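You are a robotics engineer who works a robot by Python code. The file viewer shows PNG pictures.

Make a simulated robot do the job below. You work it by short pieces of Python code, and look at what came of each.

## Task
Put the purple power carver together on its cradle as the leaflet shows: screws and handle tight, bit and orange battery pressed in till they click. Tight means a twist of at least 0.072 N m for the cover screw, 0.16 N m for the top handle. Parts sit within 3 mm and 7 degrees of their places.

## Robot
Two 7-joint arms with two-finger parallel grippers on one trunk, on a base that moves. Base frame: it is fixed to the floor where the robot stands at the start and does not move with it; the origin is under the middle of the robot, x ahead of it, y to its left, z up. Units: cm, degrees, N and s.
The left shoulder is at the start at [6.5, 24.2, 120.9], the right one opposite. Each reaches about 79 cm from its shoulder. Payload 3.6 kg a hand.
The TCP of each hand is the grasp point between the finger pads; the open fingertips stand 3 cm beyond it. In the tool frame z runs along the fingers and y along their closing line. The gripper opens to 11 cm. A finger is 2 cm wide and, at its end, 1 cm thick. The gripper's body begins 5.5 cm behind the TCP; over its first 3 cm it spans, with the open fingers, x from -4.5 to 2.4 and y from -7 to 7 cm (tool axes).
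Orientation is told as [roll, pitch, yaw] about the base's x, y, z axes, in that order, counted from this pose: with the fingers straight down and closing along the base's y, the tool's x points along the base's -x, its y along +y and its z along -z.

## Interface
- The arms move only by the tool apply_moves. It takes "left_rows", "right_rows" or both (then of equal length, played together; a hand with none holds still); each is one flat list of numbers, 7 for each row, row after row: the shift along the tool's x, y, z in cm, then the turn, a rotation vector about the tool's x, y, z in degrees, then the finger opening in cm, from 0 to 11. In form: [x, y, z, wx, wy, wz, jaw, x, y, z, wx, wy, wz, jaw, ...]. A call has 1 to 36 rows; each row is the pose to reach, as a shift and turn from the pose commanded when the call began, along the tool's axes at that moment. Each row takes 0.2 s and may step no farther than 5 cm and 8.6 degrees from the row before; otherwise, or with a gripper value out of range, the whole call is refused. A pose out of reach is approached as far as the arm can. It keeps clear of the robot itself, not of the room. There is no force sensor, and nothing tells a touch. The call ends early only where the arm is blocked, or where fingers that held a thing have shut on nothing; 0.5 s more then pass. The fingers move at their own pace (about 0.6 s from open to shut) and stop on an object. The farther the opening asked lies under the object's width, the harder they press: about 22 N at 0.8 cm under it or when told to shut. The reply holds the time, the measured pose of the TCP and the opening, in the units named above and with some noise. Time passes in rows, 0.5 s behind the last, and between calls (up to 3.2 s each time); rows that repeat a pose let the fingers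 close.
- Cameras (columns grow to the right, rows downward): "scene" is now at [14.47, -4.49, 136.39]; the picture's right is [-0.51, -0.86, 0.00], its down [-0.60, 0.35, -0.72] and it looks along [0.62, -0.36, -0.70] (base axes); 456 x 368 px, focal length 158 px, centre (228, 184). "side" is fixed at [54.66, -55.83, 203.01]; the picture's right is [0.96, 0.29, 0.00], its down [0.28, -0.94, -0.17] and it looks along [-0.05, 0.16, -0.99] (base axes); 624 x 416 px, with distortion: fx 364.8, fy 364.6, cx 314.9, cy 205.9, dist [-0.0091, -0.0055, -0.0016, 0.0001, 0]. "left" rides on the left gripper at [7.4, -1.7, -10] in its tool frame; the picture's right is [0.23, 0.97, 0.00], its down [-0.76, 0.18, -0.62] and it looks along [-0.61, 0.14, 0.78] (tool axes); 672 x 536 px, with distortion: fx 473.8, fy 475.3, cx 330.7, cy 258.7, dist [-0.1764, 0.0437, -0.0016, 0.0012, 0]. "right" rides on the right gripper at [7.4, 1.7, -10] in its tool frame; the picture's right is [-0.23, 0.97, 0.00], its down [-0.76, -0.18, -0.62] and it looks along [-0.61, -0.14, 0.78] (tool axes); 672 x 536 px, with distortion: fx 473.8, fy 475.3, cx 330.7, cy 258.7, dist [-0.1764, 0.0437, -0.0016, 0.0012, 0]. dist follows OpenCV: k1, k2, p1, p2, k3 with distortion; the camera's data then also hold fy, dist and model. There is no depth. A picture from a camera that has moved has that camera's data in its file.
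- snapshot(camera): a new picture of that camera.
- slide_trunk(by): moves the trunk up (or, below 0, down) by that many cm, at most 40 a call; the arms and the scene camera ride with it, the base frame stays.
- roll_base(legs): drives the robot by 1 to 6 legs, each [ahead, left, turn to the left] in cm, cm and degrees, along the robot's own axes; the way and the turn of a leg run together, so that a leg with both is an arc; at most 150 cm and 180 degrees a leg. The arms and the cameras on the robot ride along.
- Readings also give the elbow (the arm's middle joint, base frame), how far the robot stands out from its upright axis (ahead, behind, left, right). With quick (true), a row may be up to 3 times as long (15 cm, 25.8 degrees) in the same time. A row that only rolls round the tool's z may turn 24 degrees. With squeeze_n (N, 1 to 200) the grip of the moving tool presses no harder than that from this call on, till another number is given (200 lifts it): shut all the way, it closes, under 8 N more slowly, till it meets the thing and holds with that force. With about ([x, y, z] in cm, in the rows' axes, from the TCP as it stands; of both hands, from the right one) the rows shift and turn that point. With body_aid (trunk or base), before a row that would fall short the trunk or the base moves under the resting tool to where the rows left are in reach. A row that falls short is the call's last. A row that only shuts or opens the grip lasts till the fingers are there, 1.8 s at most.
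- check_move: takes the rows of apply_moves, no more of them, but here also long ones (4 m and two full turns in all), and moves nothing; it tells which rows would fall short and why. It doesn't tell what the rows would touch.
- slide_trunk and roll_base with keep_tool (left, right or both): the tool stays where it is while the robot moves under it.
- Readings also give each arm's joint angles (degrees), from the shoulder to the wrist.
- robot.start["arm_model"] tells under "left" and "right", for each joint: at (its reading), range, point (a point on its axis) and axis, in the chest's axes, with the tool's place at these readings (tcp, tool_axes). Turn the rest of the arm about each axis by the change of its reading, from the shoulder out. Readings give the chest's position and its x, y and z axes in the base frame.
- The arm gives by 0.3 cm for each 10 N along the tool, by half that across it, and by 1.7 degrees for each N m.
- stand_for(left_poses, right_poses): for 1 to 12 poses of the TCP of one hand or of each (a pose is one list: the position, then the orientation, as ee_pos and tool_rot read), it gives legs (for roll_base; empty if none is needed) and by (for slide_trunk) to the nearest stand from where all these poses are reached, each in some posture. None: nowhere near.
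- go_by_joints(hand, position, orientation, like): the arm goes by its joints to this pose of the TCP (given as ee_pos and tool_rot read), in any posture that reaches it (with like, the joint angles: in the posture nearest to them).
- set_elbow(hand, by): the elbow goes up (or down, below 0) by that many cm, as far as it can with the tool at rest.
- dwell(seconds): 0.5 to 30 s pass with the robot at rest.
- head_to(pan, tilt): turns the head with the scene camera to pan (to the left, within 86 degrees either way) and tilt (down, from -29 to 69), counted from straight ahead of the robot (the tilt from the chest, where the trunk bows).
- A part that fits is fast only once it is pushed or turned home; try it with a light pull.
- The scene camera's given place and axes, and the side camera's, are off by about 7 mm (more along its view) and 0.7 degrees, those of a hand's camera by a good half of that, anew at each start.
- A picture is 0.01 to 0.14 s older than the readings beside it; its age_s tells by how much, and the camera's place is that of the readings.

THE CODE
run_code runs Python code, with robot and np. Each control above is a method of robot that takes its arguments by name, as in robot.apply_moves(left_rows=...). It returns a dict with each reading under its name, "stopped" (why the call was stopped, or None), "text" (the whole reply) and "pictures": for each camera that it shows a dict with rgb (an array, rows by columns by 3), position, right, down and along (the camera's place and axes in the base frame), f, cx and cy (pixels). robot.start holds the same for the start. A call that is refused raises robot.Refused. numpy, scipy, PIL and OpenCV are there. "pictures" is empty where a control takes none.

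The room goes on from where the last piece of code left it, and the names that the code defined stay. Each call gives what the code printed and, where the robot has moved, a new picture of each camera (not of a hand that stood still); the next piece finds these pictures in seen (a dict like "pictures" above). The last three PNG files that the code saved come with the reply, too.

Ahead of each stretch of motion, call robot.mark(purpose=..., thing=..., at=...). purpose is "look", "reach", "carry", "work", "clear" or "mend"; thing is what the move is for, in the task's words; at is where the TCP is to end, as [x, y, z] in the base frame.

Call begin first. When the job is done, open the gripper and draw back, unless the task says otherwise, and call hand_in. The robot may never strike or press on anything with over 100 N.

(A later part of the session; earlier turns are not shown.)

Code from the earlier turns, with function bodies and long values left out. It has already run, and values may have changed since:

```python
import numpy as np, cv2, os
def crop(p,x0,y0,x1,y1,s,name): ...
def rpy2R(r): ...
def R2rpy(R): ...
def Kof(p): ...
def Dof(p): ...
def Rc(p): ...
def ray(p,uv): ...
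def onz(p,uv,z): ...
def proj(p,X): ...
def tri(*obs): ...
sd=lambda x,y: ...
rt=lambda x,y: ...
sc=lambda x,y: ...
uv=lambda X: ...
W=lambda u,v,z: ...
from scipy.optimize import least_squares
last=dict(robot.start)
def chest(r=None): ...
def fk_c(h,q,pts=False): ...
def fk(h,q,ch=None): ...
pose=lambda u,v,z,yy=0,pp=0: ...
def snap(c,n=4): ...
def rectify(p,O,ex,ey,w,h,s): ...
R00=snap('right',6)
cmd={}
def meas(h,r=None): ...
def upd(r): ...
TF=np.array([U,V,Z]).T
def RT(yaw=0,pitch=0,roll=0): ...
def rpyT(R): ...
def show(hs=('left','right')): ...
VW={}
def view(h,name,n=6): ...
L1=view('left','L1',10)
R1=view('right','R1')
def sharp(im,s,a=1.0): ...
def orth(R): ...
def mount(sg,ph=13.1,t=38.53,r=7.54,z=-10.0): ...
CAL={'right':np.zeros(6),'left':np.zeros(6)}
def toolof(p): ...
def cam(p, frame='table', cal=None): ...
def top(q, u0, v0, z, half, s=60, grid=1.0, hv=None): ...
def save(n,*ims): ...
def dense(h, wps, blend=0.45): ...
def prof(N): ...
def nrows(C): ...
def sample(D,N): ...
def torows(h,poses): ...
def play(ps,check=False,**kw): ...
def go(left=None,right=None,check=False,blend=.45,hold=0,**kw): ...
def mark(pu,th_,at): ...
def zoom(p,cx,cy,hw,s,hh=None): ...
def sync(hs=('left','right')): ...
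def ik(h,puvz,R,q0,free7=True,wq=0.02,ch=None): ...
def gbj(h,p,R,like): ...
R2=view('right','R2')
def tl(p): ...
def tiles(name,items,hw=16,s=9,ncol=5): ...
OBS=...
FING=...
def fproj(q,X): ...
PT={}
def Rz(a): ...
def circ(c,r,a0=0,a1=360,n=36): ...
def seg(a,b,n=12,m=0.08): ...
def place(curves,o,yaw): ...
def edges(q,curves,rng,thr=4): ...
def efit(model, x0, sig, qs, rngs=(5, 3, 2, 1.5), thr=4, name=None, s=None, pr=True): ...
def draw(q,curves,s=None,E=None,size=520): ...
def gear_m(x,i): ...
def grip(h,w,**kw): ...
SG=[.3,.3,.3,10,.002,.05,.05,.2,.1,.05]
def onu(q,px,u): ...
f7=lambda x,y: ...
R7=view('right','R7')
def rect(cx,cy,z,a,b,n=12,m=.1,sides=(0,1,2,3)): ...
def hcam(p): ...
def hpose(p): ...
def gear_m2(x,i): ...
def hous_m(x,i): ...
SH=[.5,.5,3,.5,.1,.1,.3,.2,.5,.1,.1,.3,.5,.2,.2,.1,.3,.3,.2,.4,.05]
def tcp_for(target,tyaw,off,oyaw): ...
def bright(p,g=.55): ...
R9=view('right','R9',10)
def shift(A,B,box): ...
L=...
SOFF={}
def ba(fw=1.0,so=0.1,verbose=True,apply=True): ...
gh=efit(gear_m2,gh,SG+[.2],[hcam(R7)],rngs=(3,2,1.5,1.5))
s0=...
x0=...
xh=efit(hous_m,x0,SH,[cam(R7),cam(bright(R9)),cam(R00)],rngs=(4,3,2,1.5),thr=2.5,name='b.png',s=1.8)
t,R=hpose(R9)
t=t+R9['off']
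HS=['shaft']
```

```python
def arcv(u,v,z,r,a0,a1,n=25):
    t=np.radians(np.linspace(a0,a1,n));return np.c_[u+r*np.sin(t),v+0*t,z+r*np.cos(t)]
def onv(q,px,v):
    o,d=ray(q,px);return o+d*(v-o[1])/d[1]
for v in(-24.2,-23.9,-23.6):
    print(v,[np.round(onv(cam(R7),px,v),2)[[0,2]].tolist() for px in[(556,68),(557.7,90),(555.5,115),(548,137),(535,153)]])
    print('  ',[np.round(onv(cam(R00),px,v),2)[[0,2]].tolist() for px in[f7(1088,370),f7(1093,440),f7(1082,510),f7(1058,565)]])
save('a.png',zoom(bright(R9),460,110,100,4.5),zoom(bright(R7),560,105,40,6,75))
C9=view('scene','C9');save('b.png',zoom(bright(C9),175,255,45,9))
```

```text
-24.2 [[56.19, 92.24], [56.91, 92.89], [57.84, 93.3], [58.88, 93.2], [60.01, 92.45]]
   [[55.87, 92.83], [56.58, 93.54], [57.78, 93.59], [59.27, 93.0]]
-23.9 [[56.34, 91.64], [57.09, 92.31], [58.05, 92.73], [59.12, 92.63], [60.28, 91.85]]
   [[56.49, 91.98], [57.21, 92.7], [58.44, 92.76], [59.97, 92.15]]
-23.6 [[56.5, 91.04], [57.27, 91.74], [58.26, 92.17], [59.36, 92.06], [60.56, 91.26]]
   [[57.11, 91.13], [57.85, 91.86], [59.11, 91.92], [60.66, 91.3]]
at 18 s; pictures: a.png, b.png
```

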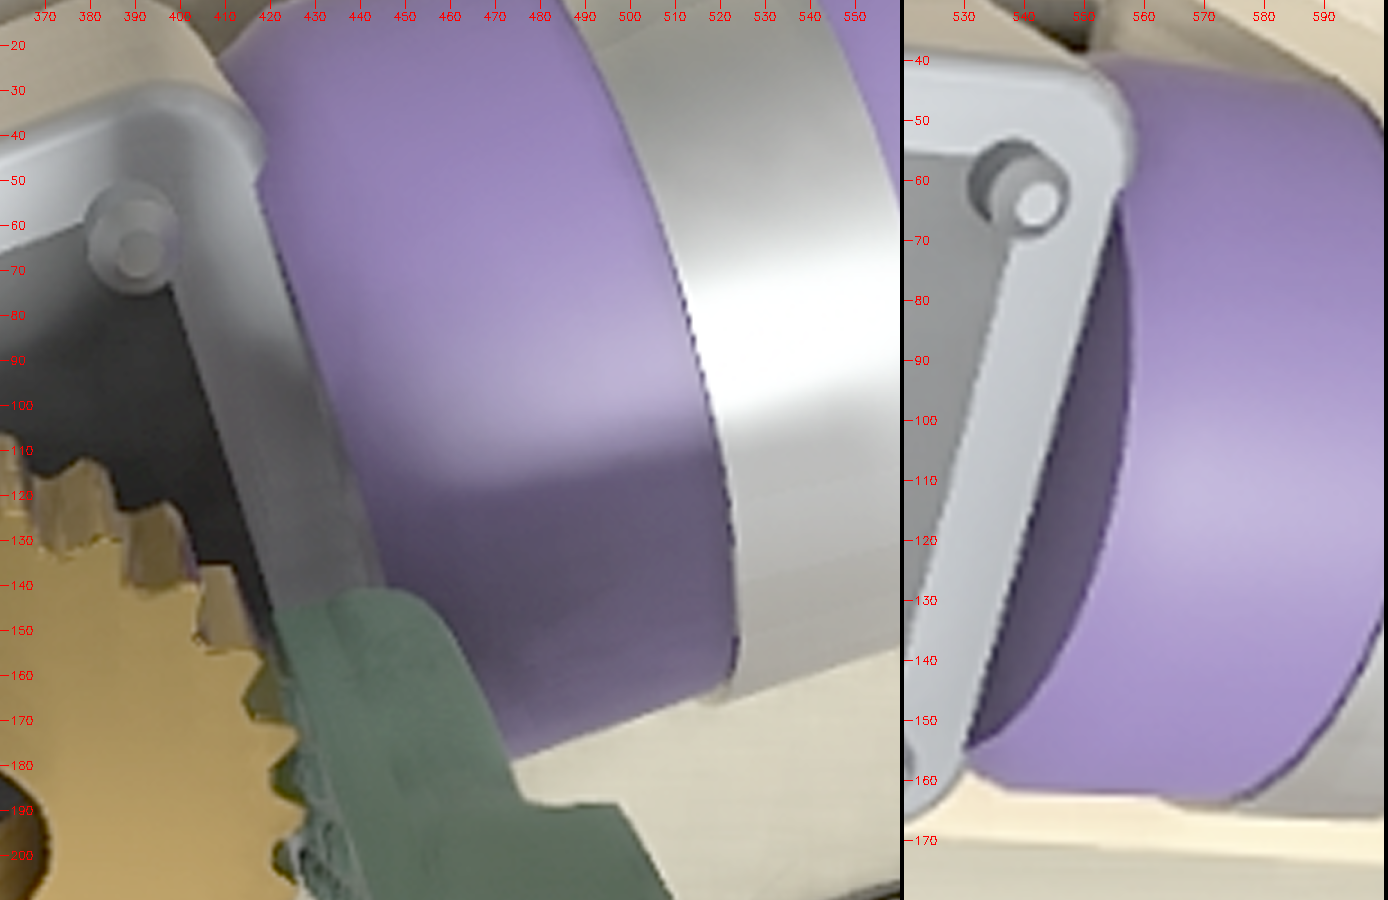

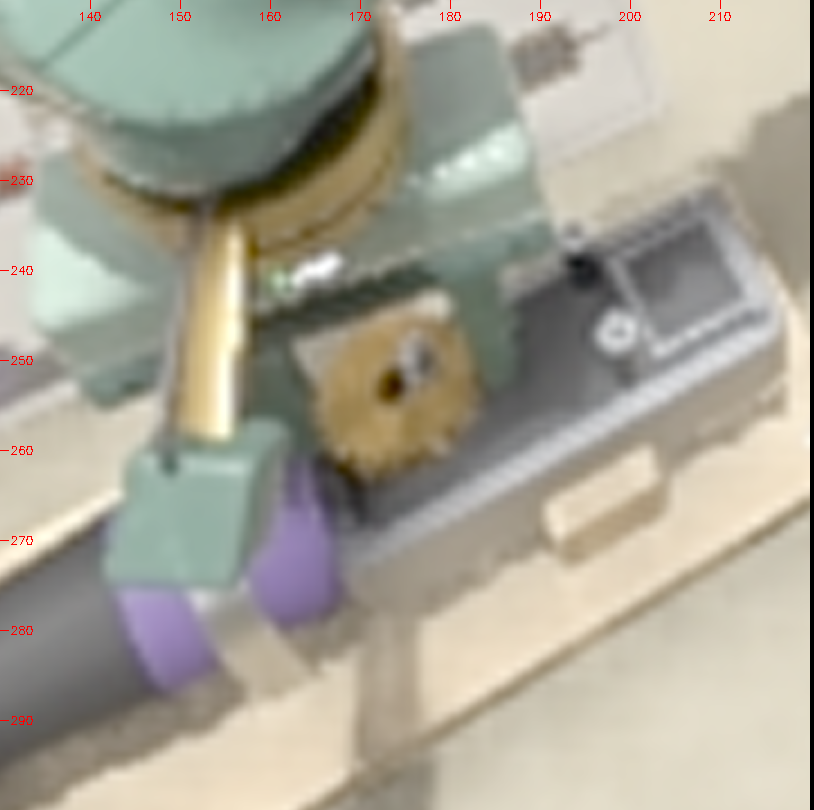

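```python
q=cam(R1,'tool')
for px in[(533,124.5),(545,122),(555,119.5),(565,122),(572,127),(590,145),(602,159),(612,164),(632,166),(660,190)]:
    print(px,onu(q,px,.97)[1:]-[5.5,3],onu(q,px,.7)[1:]-[5.5,3])
def cp(h): return TF.T@cmd[h][0]
def nudge(h,d,dyaw=0,speed=1.0,jaw=None,**kw):
    return go(**{h:[(cp(h)+np.array(d,float),Rz(dyaw)@cmd[h][1],jaw,speed)]},**kw)
r=nudge('right',(-.27,-.27,-.05))
R10=view('right','R10',10);tl(R10)
SP=np.array([.5,.5,2]+[1e-4]*18)
def hous_pose(p,feats,name='b.png',x0=None,thr=2.5,rngs=(5,3,2,1.5)):
    global HS
    HS=[feats]
    def m(y,i):
        x=xh.copy();x[:3]=y[:3];return [c+[0,0,y[3]] for c in hous_m(x,0)]
    return efit(m,[xh[0],xh[1],xh[2],0] if x0 is None else x0,[.3,.3,.3,.3],[cam(bright(p))],rngs=rngs,thr=thr,name=name,s=2.2)
y=hous_pose(R10,'p1 NF NB RF si0 si1 si3 so1')
t,R=hpose(R10);print('hole bottom',t+R@(gh[:3]-[0,0,1.2]),'shaft',y[:2],xh[3]+y[3])
HS=['shaft'];x=xh.copy();x[:3]=y[:3];x[3]+=y[3]
save('a.png',zoom(bright(R10,.4),352,195,35,9),draw(cam(bright(R10,.4)),hous_m(x,0),s=9))
```

```text
(533, 124.5) [ 0.01 -0.01] [0.21 0.53]
(545, 122) [0.37 0.01] [0.58 0.55]
(555, 119.5) [0.68 0.05] [0.91 0.59]
(565, 122) [ 0.87 -0.21] [1.1  0.32]
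(572, 127) [ 0.92 -0.57] [ 1.15 -0.06]
(590, 145) [ 0.92 -1.7 ] [ 1.16 -1.24]
(602, 159) [ 0.88 -2.46] [ 1.12 -2.03]
(612, 164) [ 1.   -2.76] [ 1.23 -2.34]
(632, 166) [ 1.38 -2.99] [ 1.64 -2.59]
(660, 190) [ 1.46 -4.11] [ 1.71 -3.75]
t 18.9 stopped None
right uvz [ 58.66 -27.22  95.98] rpyT [ 0.3  0.1 -8.3] w 4.42 err [ 0.19  0.1  -0.04] [0.31 0.05 0.35] 
   q [101.3, 14.6, -105.2, 109.5, 115.3, -89.3, 129.6] elb [ 58.04 -55.35 122.45]
tool [ 58.59 -27.22  95.95] [ 0.32  0.18 -8.45] vs cmd [ 0.12  0.11 -0.07] [0.35 0.12 0.2 ] w 4.42
fit [58.391, -27.295, -90.193, -0.056] 
  +- [0.006, 0.006, 0.04, 0.008] med px 0.11 n 172
hole bottom [ 58.39 -27.19  92.49] shaft [ 58.39 -27.29] 92.39077793710395
at 19 s; pictures: scene, right, side, b.png, a.png
```

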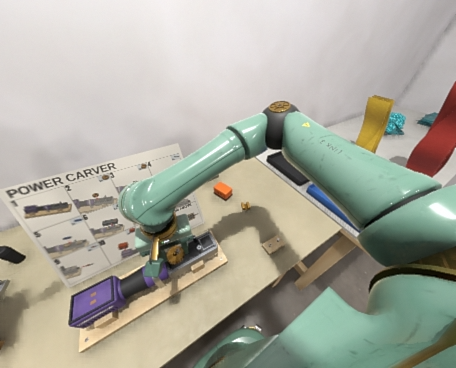

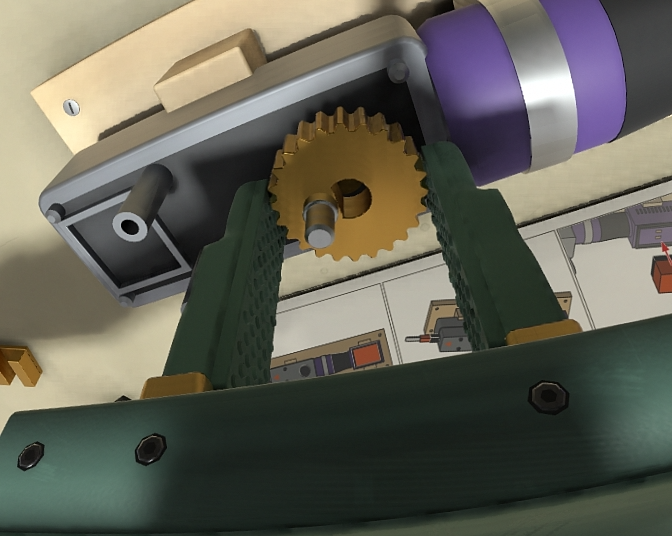

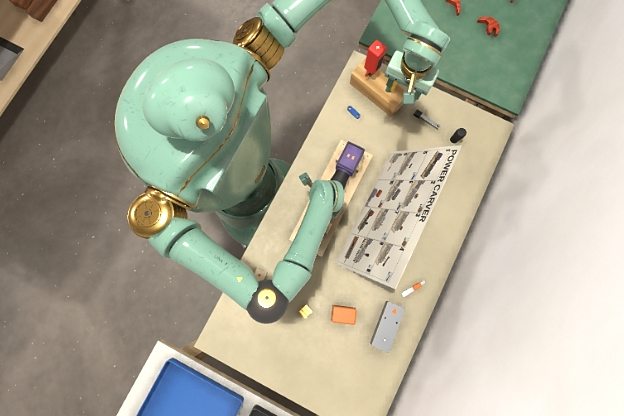

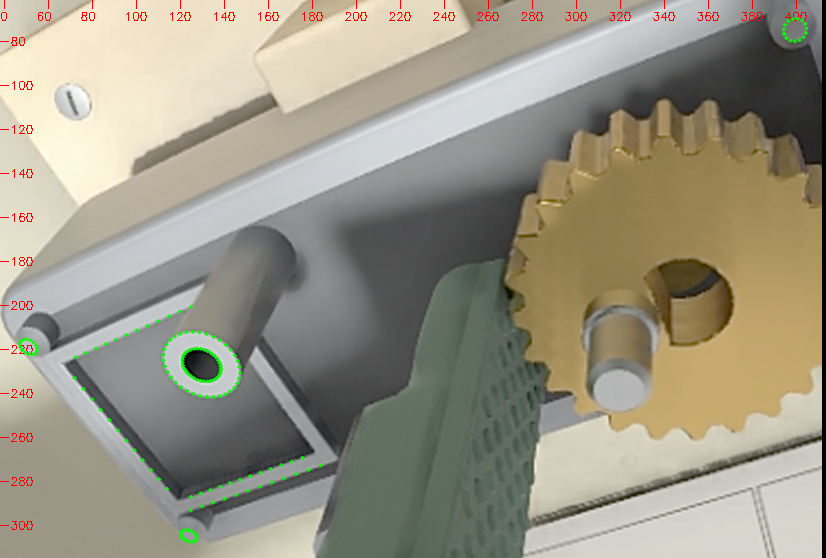

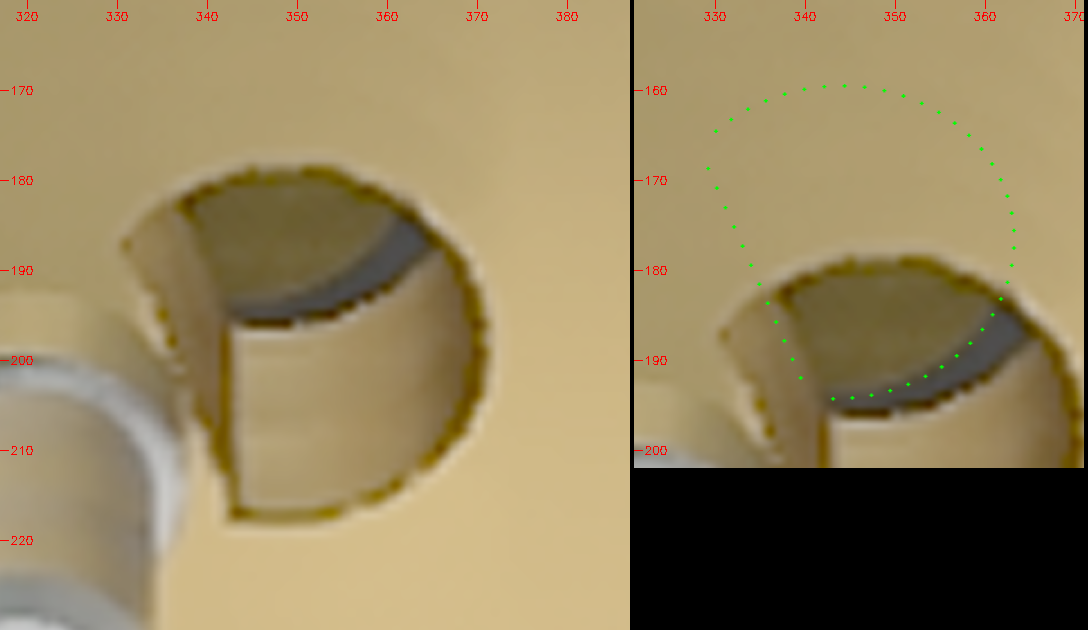

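```python
def steps(h,ds,jaw=None,**kw):
    # explicit rows: (du,dv,dz[,dyaw[,jaw]]) from the present command
    p0,Rr,j=cmd[h];ps=[]
    for d in ds:
        d=list(d);j=d[4] if len(d)>4 else j
        ps.append((p0+TF@np.array(d[:3],float),Rz(d[3] if len(d)>3 else 0)@Rr,j))
    return play({h:ps},**kw)
r=steps('right',[(0,-.13,0),(0,-.13,-.1),(0,-.13,-.35),(0,-.13,-.6)])
R11=view('right','R11',10);tl(R11)
y=hous_pose(R11,'p1 NF NB RF si0 si1 si3 so1',name=None)
g2=efit(gear_m2,gh,SG+[.2],[hcam(R11)],rngs=(3,2,1.5,1.5))
t,R=hpose(R11);print('hole bottom',t+R@(g2[:3]-[0,0,1.2]),'shaft',y[:2],xh[3]+y[3])
save('a.png',zoom(bright(R11,.4),352,195,35,9),zoom(bright(R11,.5),440,150,50,6))
```

```text
t 20.1 stopped None
right uvz [ 58.74 -27.33  95.36] rpyT [ 0.3  0.2 -8.3] w 4.42 err [ 0.27  0.13 -0.06] [0.33 0.15 0.35] 
   q [100.6, 14.8, -105.6, 109.4, 114.4, -88.9, 129.2] elb [ 57.91 -55.27 121.92]
tool [ 58.59 -27.41  95.32] [ 0.28  0.23 -8.48] vs cmd [ 0.12  0.05 -0.1 ] [0.31 0.19 0.17] w 4.42
fit [58.363, -27.337, -90.203, -0.091] 
  +- [0.006, 0.006, 0.038, 0.008] med px 0.12 n 172
fit [-0.141, -0.03, -2.314, -81.667, 2.3, 0.665, 0.356, 1.351, 0.879, 0.4, 1.217] 
  +- [0.01, 0.003, 0.017, 0.078, 0.002, 0.004, 0.01, 0.01, 0.006, 0.004, 0.015] med px 0.35 n 383
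hole bottom [ 58.44 -27.4   91.81] shaft [ 58.36 -27.34] 92.35512782570576
at 20 s; pictures: scene, right, side, a.png
```

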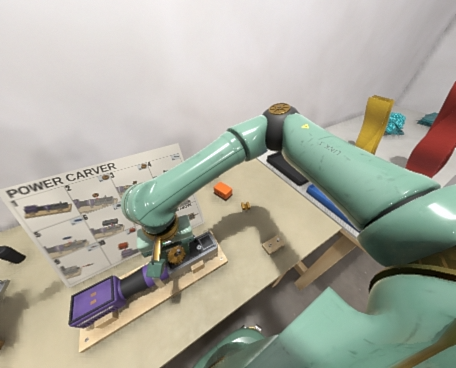

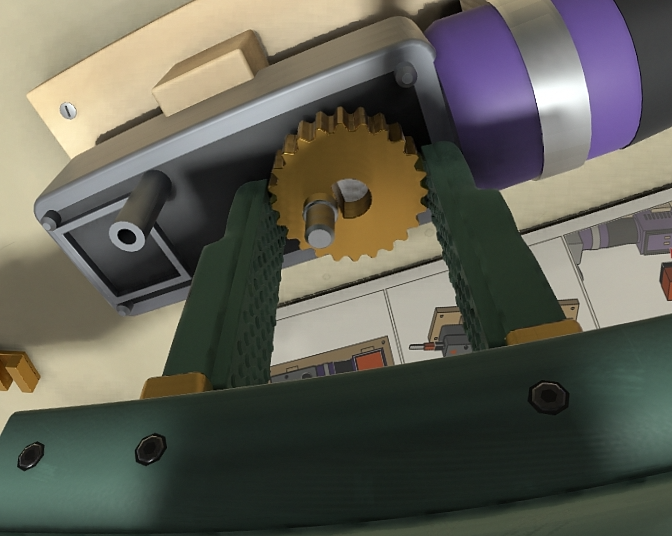

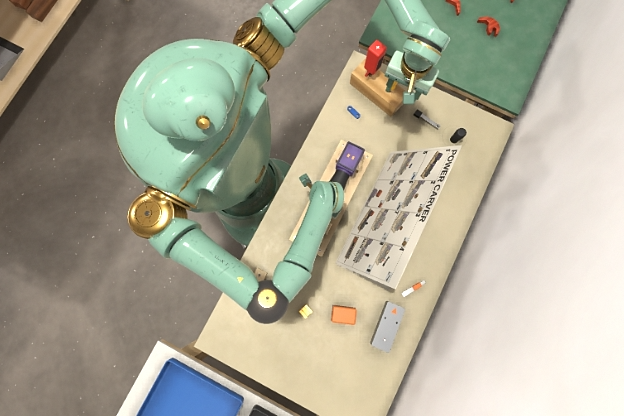

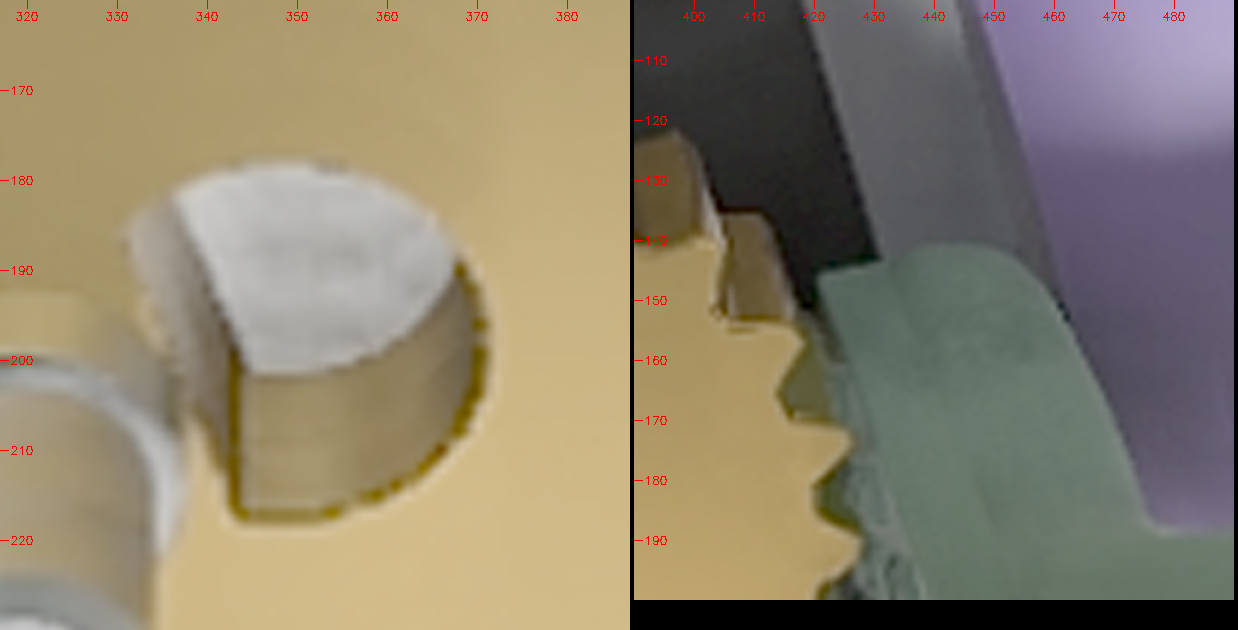

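```python
r=steps('right',[(-.02,0,-.35),(-.03,0,-.65),(-.03,0,-.85)])
R12=view('right','R12',10);tl(R12)
y=hous_pose(R12,'p1 NF NB RF si0 si1 si3 so1',name=None)
g2=efit(gear_m2,gh,SG+[.2],[hcam(R12)],rngs=(3,2,1.5,1.5))
t,R=hpose(R12);print('hole bottom',t+R@(g2[:3]-[0,0,1.2]),'shaft',y[:2],xh[3]+y[3])
save('a.png',zoom(bright(R12,.4),352,195,35,9),zoom(bright(R12,.5),440,150,50,6))
```

```text
t 20.9 stopped None
right uvz [ 58.55 -27.32  94.65] rpyT [ 0.3  0.  -8.3] w 4.42 err [0.11 0.14 0.08] [ 0.3  -0.04  0.35] 
   q [99.8, 14.5, -106.1, 109.0, 113.2, -88.5, 129.3] elb [ 57.89 -55.19 121.26]
tool [ 58.6  -27.34  94.78] [ 0.3  -0.04 -8.42] vs cmd [0.16 0.12 0.2 ] [ 0.29 -0.08  0.23] w 4.42
fit [58.362, -27.318, -90.146, 0.018] 
  +- [0.006, 0.006, 0.037, 0.007] med px 0.11 n 172
fit [-0.147, -0.026, -2.301, -81.603, 2.3, 0.656, 0.287, 1.369, 0.871, 0.402, 1.195] 
  +- [0.011, 0.003, 0.017, 0.078, 0.002, 0.004, 0.006, 0.01, 0.006, 0.004, 0.015] med px 0.3 n 375
hole bottom [ 58.45 -27.33  91.27] shaft [ 58.36 -27.32] 92.46428494398712
at 21 s; pictures: scene, right, side, a.png
```

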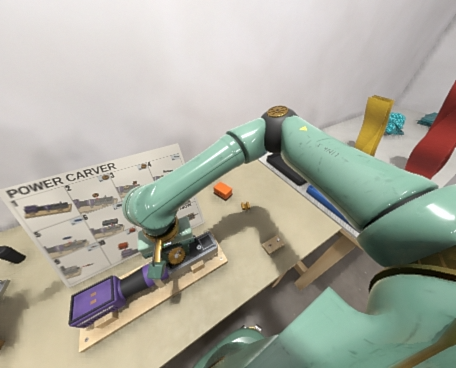

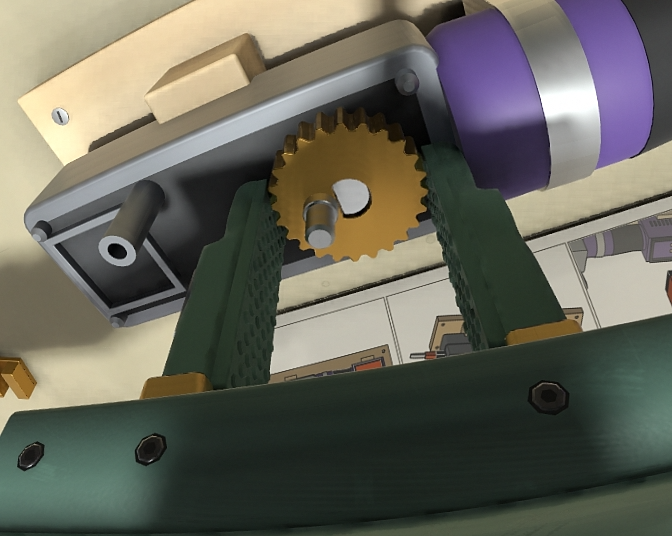

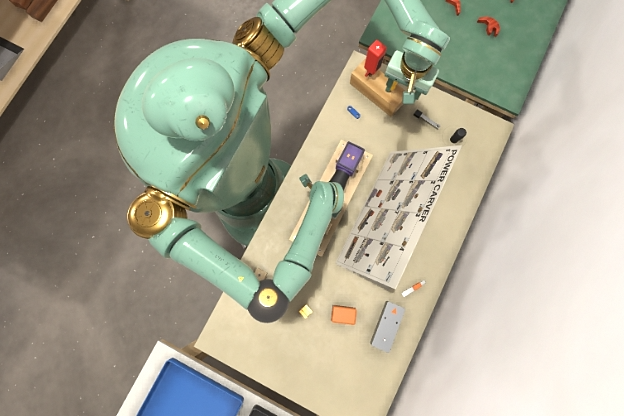

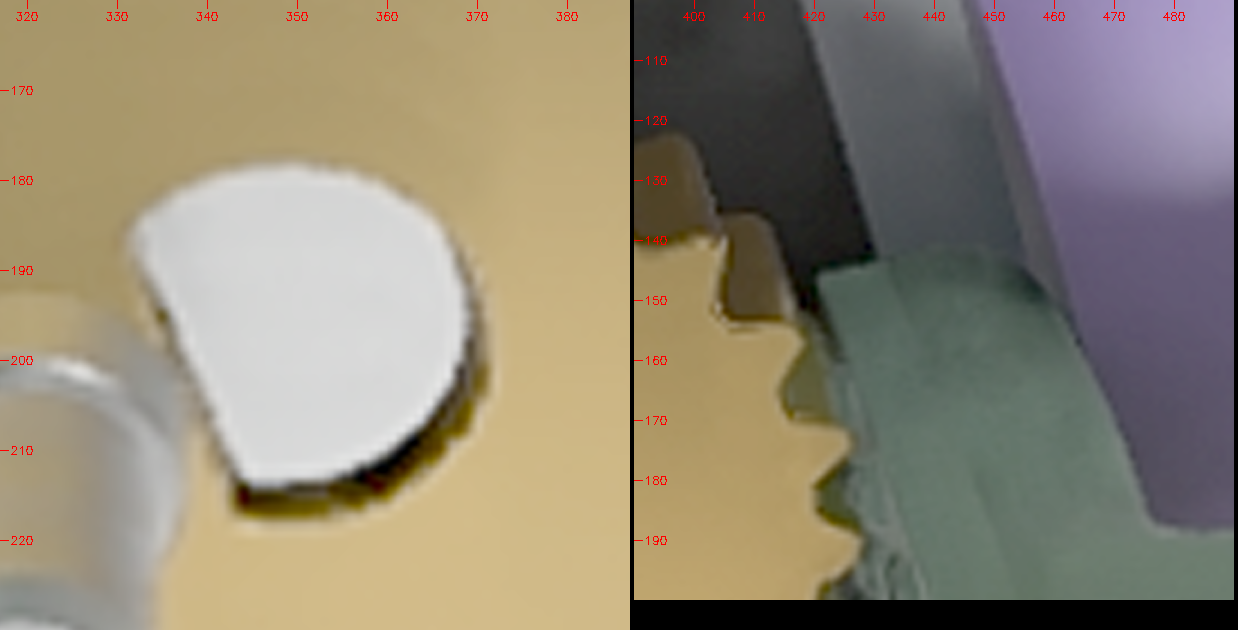

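```python
mark('clear','gear',cp('right')+[0,0,5])
r=steps('right',[(0,0,.15,0,4.9),(0,0,.2,0,4.9),(0,0,.8),(0,0,2.2),(0,-.5,4.5)])
R13=view('right','R13',6)
mark('reach','brass guide',(67.45,-57.3,87.4))
r=go(right=[((59,-33,100.5),None,None),((63.5,-50,99),RT(-17),5.),((67.45,-57.3,92),RT(-20.8),5.)])
R14=view('right','R14',6);tl(R14)
save('a.png',R13['rgb'],top(cam(R14),67.5,-57.3,85.45,3.5,75))
```

```text
t 22.5 stopped None
right uvz [ 58.44 -27.86  99.2 ] rpyT [ 0.   0.  -8.8] w 4.94 err [0.   0.09 0.13] [ 0.    0.   -0.15] 
   q [106.1, 15.8, -104.1, 111.5, 120.7, -90.8, 130.2] elb [ 57.84 -56.08 124.93]
t 24.8 stopped None
right uvz [ 67.41 -57.25  92.04] rpyT [  0.    0.1 -20.6] w 4.94 err [-0.04  0.05  0.04] [0.04 0.09 0.2 ] 
   q [95.6, 57.7, -105.8, 102.8, 110.7, -87.4, 92.4] elb [ 46.15 -74.97 119.77]
tool [ 67.46 -57.3   92.08] [ -0.13  -0.02 -20.73] vs cmd [0.01 0.   0.08] [-0.13  0.03  0.07] w 4.94
at 25 s; pictures: scene, right, side, a.png
```

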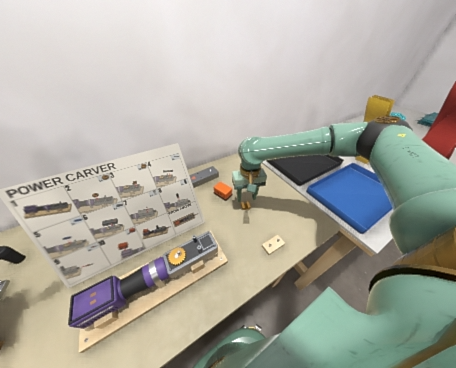

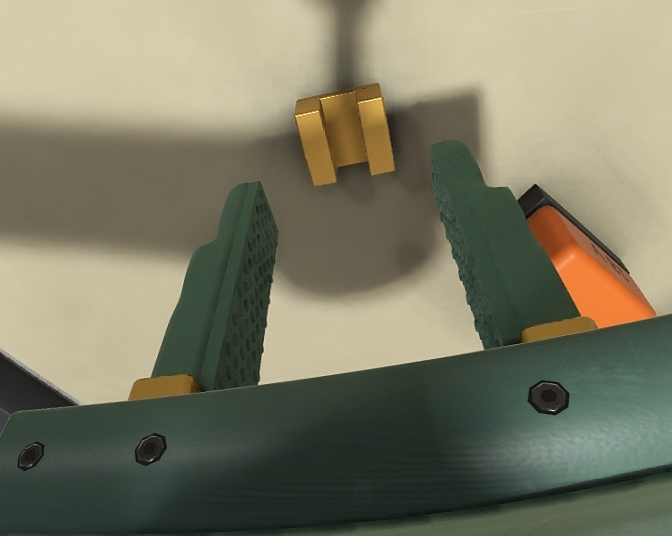

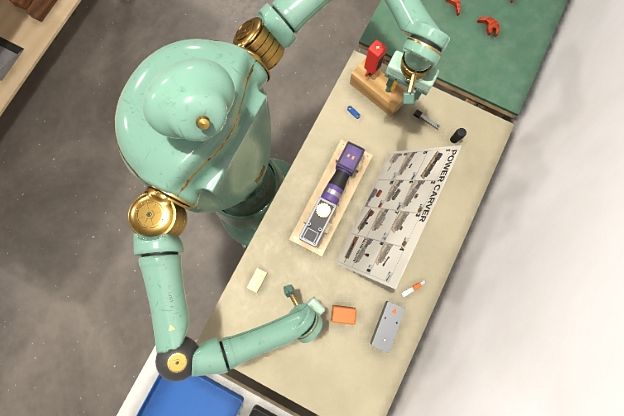

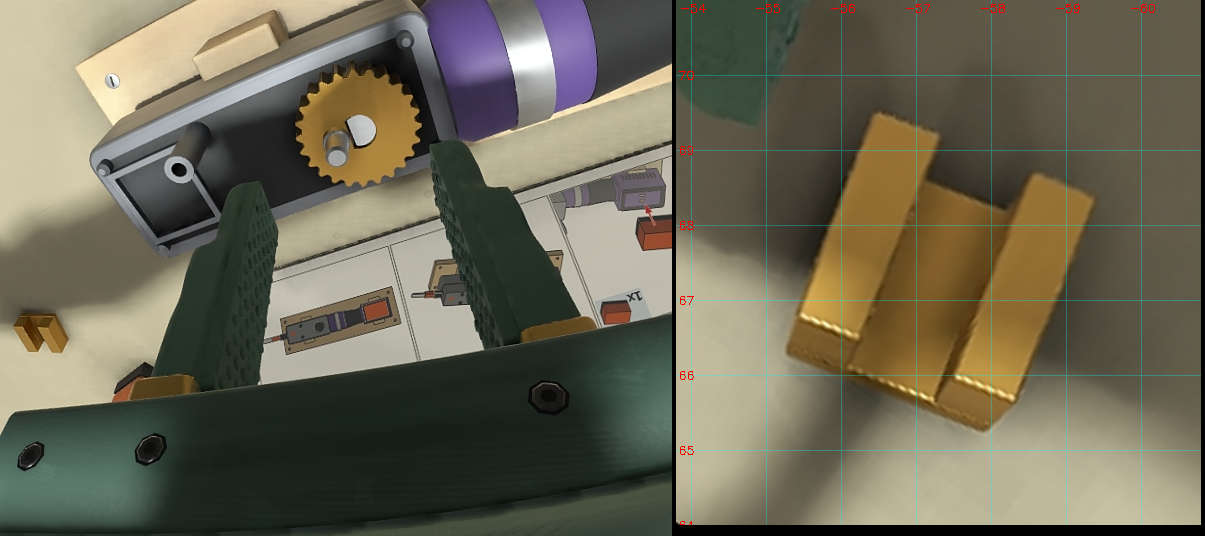

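```python
def guide_m(x,i):
    u,v,z,yaw,a,b,s,H,d=x   # top z; half length, half width, half slot, height, slot depth
    c=[]
    for sg in(1,-1):
        c+=[seg((-a,sg*b,0),(a,sg*b,0)),seg((-a,sg*s,0),(a,sg*s,0)),seg((a,sg*s,0),(a,sg*b,0),7,.15),seg((-a,sg*s,0),(-a,sg*b,0),7,.15)]
    c+=[seg((a,-s*.6,-d),(a,s*.6,-d)),seg((-a,-b,-H),(-a,b,-H))]
    return place(c,(u,v,z),yaw)
SGd=[.3,.3,.3,3,.1,.1,.1,.3,.3]
xd=efit(guide_m,[67.57,-57.37,85.45,-21.5,1.5,1.6,.68,1.8,1.3],SGd,[cam(R14),cam(R2)],rngs=(4,3,2,1.5),name='a.png')
r=go(right=[((xd[0]-.05,xd[1],87.4),RT(xd[3]),None,2.)])
R15=view('right','R15',6);tl(R15)
xd2=efit(guide_m,xd,SGd,[cam(R15),cam(R14),cam(R2)],rngs=(4,3,2,1.5),name='a.png')
```

```text
fit [67.556, -57.366, 85.533, -21.343, 1.464, 1.559, 0.672, 1.554, 1.206] 
  +- [0.01, 0.004, 0.018, 0.188, 0.006, 0.005, 0.006, 0.027, 0.022] med px 0.26 n 184
t 26.1 stopped None
right uvz [ 67.62 -57.19  87.37] rpyT [ -0.2  -0.1 -21. ] w 4.94 err [ 0.12  0.18 -0.03] [-0.22 -0.02  0.34] 
   q [89.4, 55.3, -106.1, 98.7, 104.8, -81.3, 90.3] elb [ 46.88 -74.35 117.08]
tool [ 67.66 -57.21  87.31] [ -0.18  -0.03 -21.14] vs cmd [ 0.16  0.16 -0.09] [-0.18  0.04  0.2 ] w 4.94
fit [67.595, -57.345, 85.437, -21.248, 1.467, 1.557, 0.65, 1.57, 1.225] 
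  +- [0.009, 0.004, 0.014, 0.141, 0.005, 0.004, 0.005, 0.019, 0.017] med px 0.42 n 279
at 26 s; pictures: scene, right, side, a.png
```

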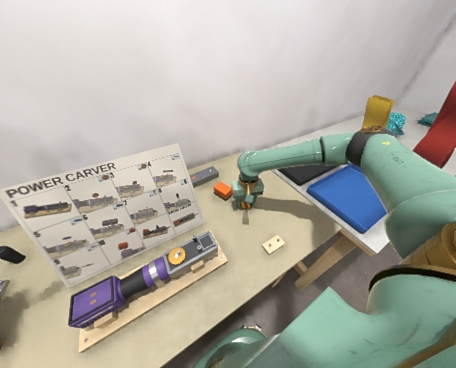

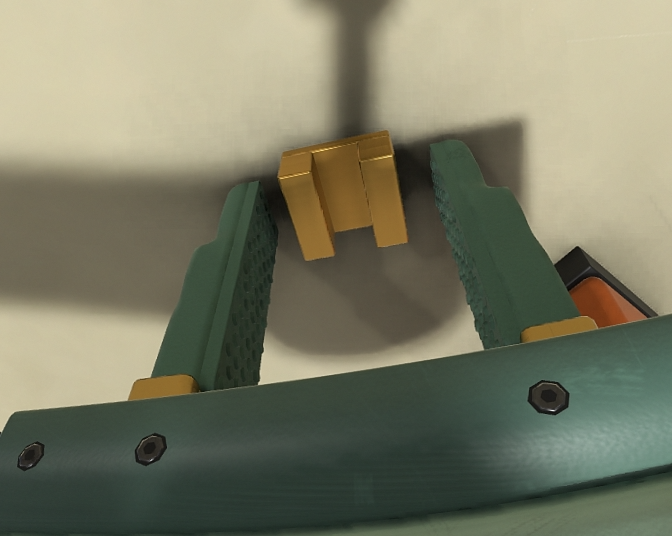

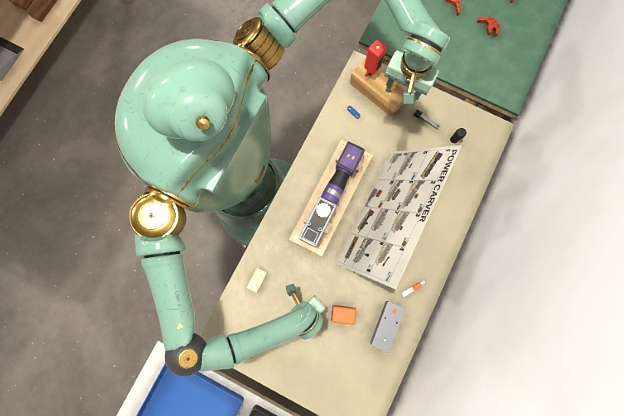

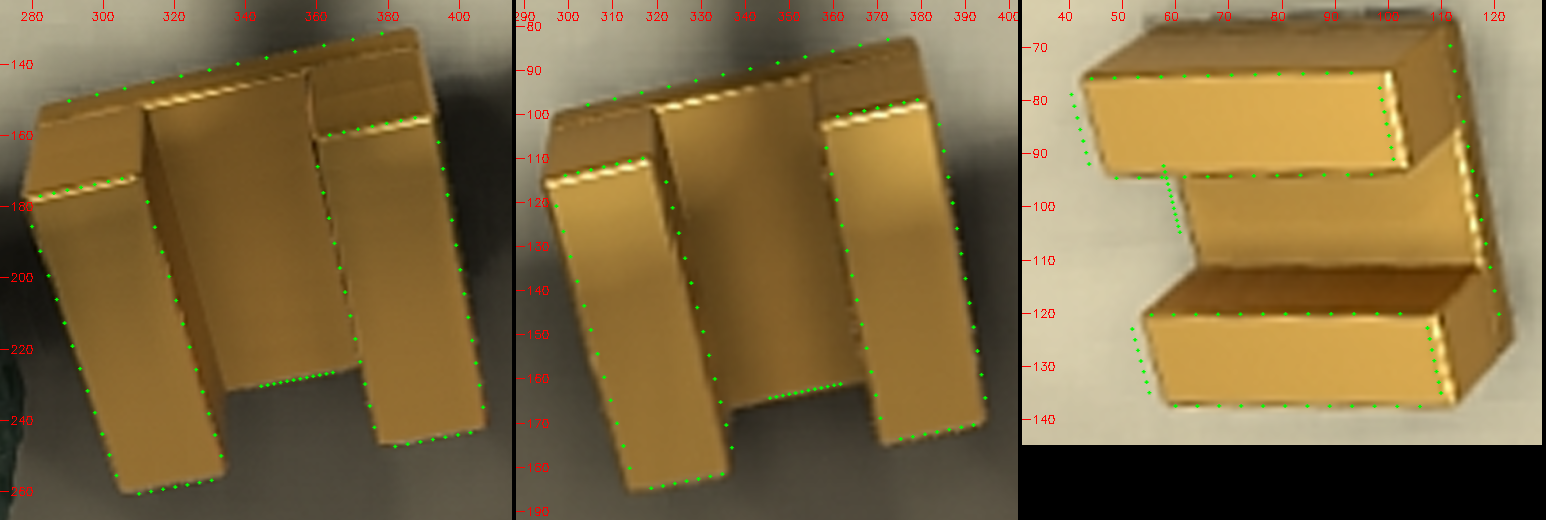

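```python
r=steps('right',[(-.04,-.1,0,0,2.2)]*2)
print(last['right_width'])
if 2.8<last['right_width']<3.3:
    mark('carry','brass guide',(58.34,-36,94.75))
    r=go(right=[((66.5,-56,94),RT(-5),None),((60,-44,99.5),RT(62),None),((58.34,-36.3,99),RT(89.8),None),((58.34,-36.0,96.0),None,None,1.5)])
    R16=view('right','R16',8);tl(R16)
    dh=efit(guide_m,[-.05,0,-1.85,0,1.47,1.56,.66,1.57,1.22],[.3,.3,.3,3,.1,.002,.1,.3,.3],[hcam(R16)],rngs=(5,3,2,1.5),name='a.png')
```

```text
t 27.0 stopped None
right uvz [ 67.6  -57.42  87.42] rpyT [ -0.2  -0.1 -21. ] w 3.18 err [0.13 0.05 0.02] [-0.22 -0.02  0.34] 
   q [89.4, 55.5, -106.1, 98.8, 104.8, -81.3, 90.2] elb [ 46.92 -74.41 117.38]
3.18
t 30.9 stopped None
right uvz [ 58.21 -35.97  95.91] rpyT [ 0.2  0.  89.9] w 3.18 err [-0.13  0.03 -0.09] [0.  0.2 0.1] 
   q [92.5, 32.6, -96.5, 120.8, 113.5, -101.5, 30.7] elb [ 55.11 -64.57 118.23]
tool [ 58.15 -36.13  96.03] [ 0.21 -0.02 89.92] vs cmd [-0.19 -0.13  0.03] [0.02 0.21 0.12] w 3.18
fit [-0.099, 0.008, -1.812, -0.324, 1.433, 1.56, 0.682, 1.679, 1.19] 
  +- [0.027, 0.005, 0.042, 0.154, 0.007, 0.002, 0.005, 0.019, 0.015] med px 0.17 n 108
at 31 s; pictures: scene, right, side, a.png
```

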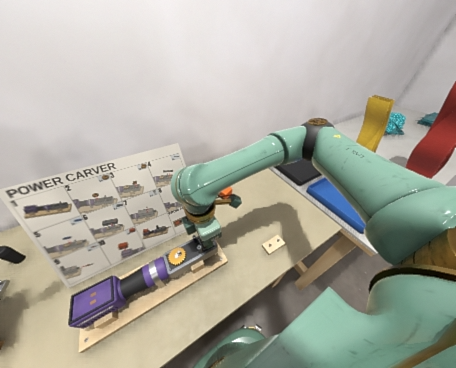

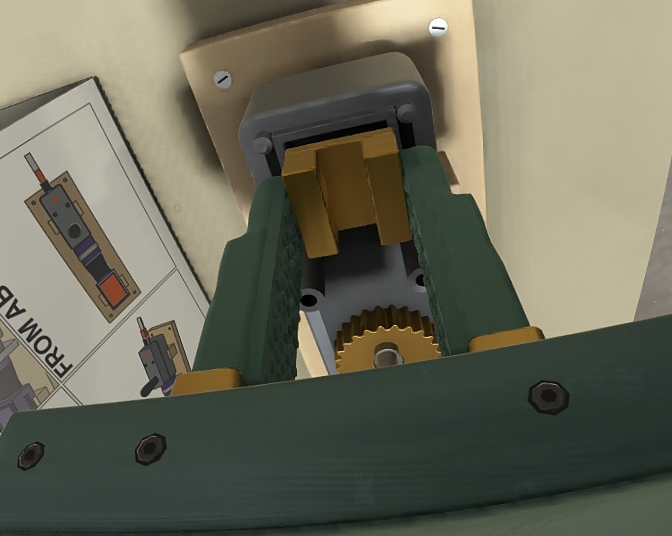

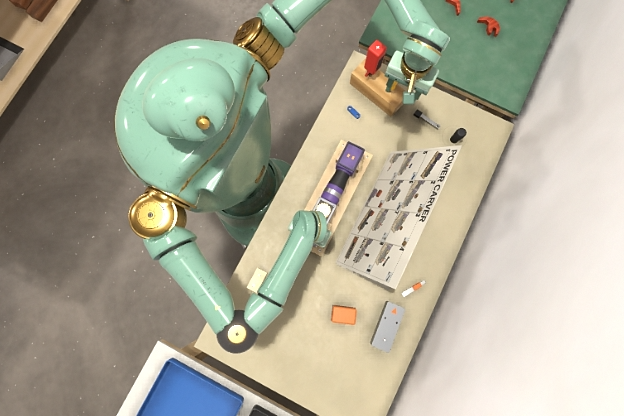

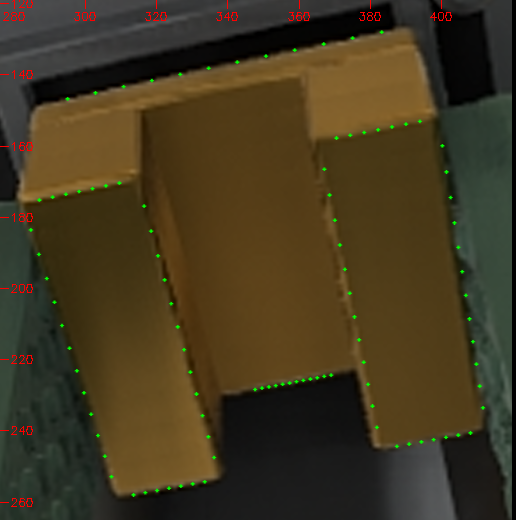

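```python
y=hous_pose(R16,'p2 NF NB si0 so0',name=None,thr=2)
q=hcam(R16)
print('near bottom edge',onz(q,(300,145.5),-3.6),onz(q,(380,128.5),-3.6))
t,R=hpose(R16);print('guide bottom',t+R@np.array([0,0,-3.6]),'seat',y[:2]+8.69*Rz(y[2])[:2,0],xh[12]+y[3])
HS=['p1 p2 NF NB si0 so0 si1 si3'];x=xh.copy();x[:3]=y[:3]
save('a.png',draw(cam(bright(R16,.45)),[c+[0,0,y[3]] for c in hous_m(x,0)],s=4.5))
print(fproj(cam(R16),[PT['cs1'],PT['cs2'],PT['leaf']]))
tiles('b.png',[('R16',438.5,27.5),('R16',222.5,79.5),('R16',94,78),('R16',406,114),('R16',262.5,148)],hw=12,s=11)
```

```text
fit [58.288, -27.313, -90.044, 0.036] 
  +- [0.011, 0.009, 0.077, 0.013] med px 0.23 n 128
near bottom edge [-1.49 -1.16 -3.6 ] [-1.48  1.24 -3.6 ]
guide bottom [ 58.14 -36.13  92.43] seat [ 58.28 -36.  ] 91.68321004104004
[[436.34  28.86]
 [222.48  80.07]
 [ 93.26  78.19]]
at 31 s; pictures: a.png, b.png
```

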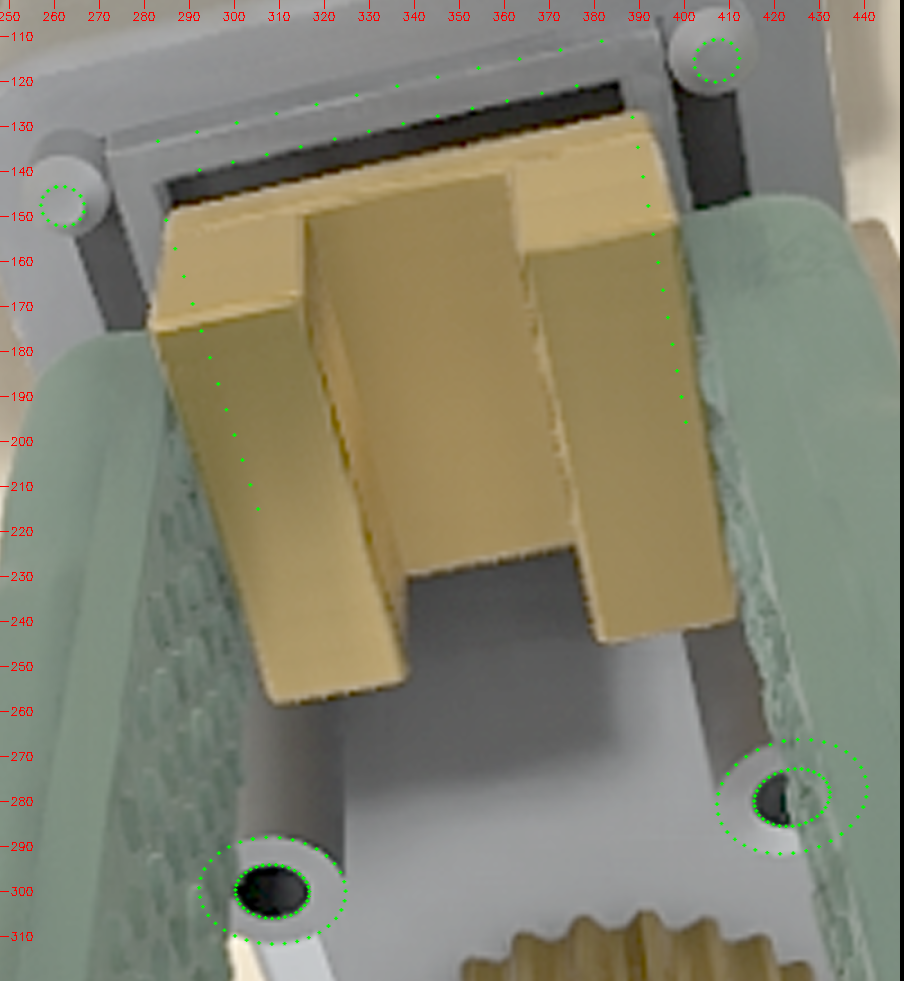

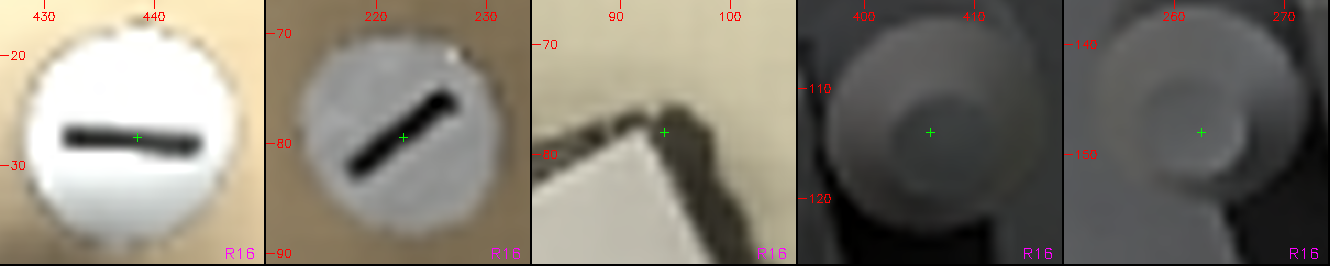

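```python
OBS['cs1']['R16']=(438.0,27.8);OBS['cs2']['R16']=(222.3,79.2);OBS['leaf']['R16']=(92.2,77.4);OBS['cpNF']['R16']=(407.1,115);OBS['cpNB']['R16']=(261.8,147.9)
r=steps('right',[(.16,.14,-.3),(.16,.14,-.55)])
R17=view('right','R17',8);tl(R17)
y=hous_pose(R17,'p2 NF NB si0 so0',name=None,thr=2)
t,R=hpose(R17);print('guide bottom',t+R@np.array([0.015,0.008,-3.6]),'seat',y[:2]+8.69*Rz(y[2])[:2,0],xh[12]+y[3])
save('a.png',zoom(bright(R17,.45),340,150,90,6,45))
```

```text
t 31.6 stopped None
right uvz [ 58.47 -35.7   95.45] rpyT [ 0.3  0.  90. ] w 3.18 err [-0.03  0.16  0.  ] [0.  0.3 0.2] 
   q [91.7, 32.1, -96.6, 119.8, 112.7, -101.3, 30.1] elb [ 54.93 -64.56 117.61]
tool [ 58.5  -35.71  95.48] [ 0.25 -0.08 89.93] vs cmd [-0.    0.15  0.03] [0.08 0.25 0.13] w 3.18
fit [58.26, -27.501, -89.993, 0.411] 
  +- [0.015, 0.009, 0.108, 0.016] med px 0.4 n 108
guide bottom [ 58.47 -35.69  91.88] seat [ 58.26 -36.19] 92.05834158266681
at 32 s; pictures: scene, right, side, a.png
```

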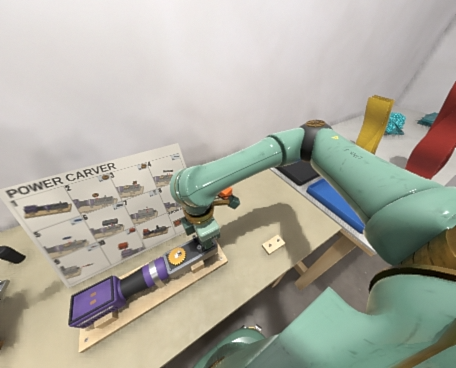

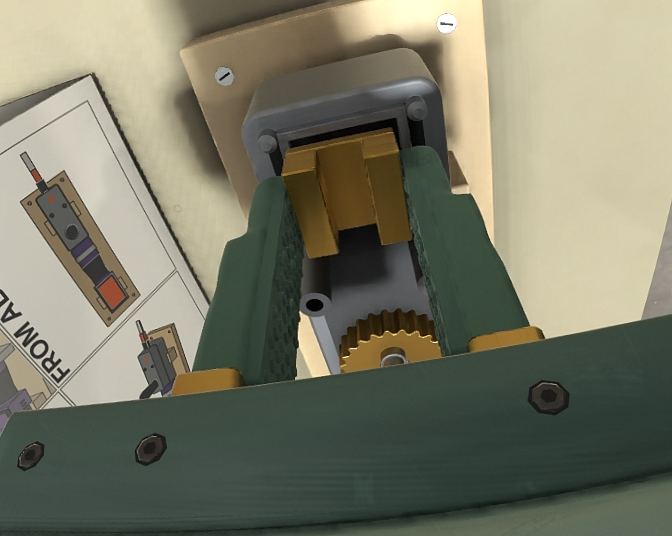

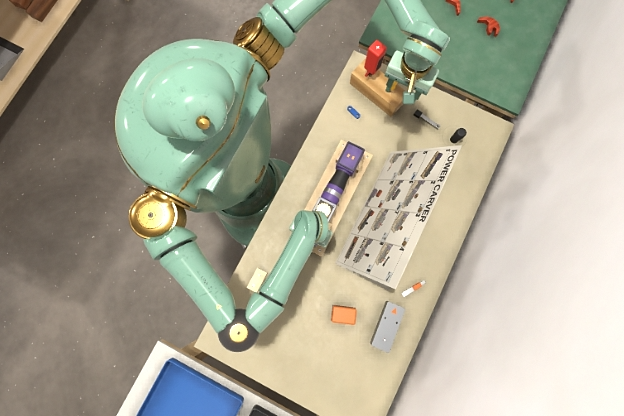

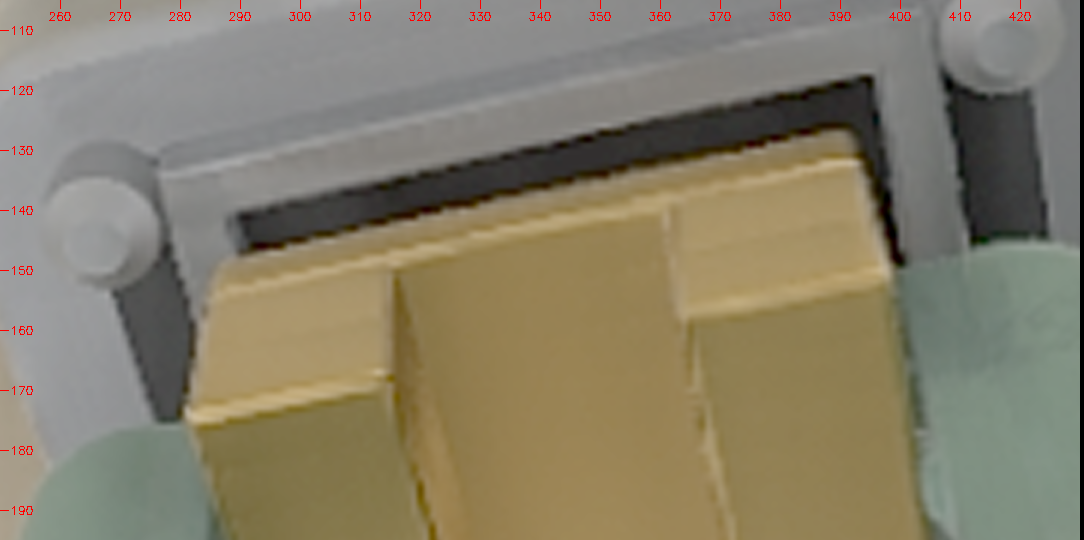

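```python
def hous_pose(p,feats,name=None,thr=2.,pts=None):
    global HS
    HS=[feats];q=cam(bright(p))
    def m(y,i):
        x=xh.copy();x[:3]=y[:3];return [c+[0,0,y[3]] for c in hous_m(x,0)]
    y0=np.array([xh[0],xh[1],-90.15,0]);y0[[0,1,3]]+=coarse(q,m(y0,0))
    return efit(m,y0,[.15,.15,.15,.15],[q],rngs=(2.5,2,1.5),thr=thr,name=name,s=2.5)
def coarse(q,curves,rg=.3,st=.05,rz=.15):
    im=cv2.GaussianBlur(q['rgb'].astype(np.float32),(0,0),1.2);gx=cv2.Sobel(im,cv2.CV_32F,1,0)/8;gy=cv2.Sobel(im,cv2.CV_32F,0,1)/8
    N=[]
    for c in curves:
        t=np.gradient(fproj(q,c),axis=0);t/=np.linalg.norm(t,axis=1)[:,None]+1e-9;N.append(np.c_[-t[:,1],t[:,0]])
    N=np.concatenate(N);X=np.concatenate(curves);g=np.arange(-rg,rg+1e-6,st)
    D=np.array([(a,b,c) for a in g for b in g for c in np.arange(-rz,rz+1e-6,.075)])
    x=fproj(q,X[None]+D[:,None]).astype(np.float32);S=[]
    for s in range(0,len(D),2000):
        xx=x[s:s+2000]
        a=cv2.remap(gx,xx[...,0],xx[...,1],cv2.INTER_LINEAR);b=cv2.remap(gy,xx[...,0],xx[...,1],cv2.INTER_LINEAR)
        S.append(np.sqrt(np.linalg.norm(a*N[None,:,0,None]+b*N[None,:,1,None],axis=2)).mean(1))
    return D[np.argmax(np.concatenate(S))]
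for pp in(R16,R17):
    y=hous_pose(pp,'p2 NF NB si0 so0',name='a.png')
    t,R=hpose(pp);print('guide bottom',t+R@np.array([0.015,0.008,-3.6]),'seat',y[:2]+8.69*Rz(y[2])[:2,0],xh[12]+y[3])
```

```text
fit [58.289, -27.313, -90.054, 0.036] 
  +- [0.01, 0.009, 0.07, 0.012] med px 0.23 n 128
guide bottom [ 58.13 -36.11  92.43] seat [ 58.28 -36.  ] 91.68318403757507
fit [58.377, -27.11, -90.115, -0.006] 
  +- [0.009, 0.007, 0.063, 0.01] med px 0.16 n 124
guide bottom [ 58.47 -35.69  91.88] seat [ 58.36 -35.8 ] 91.64139466950506
at 32 s; pictures: a.png
```

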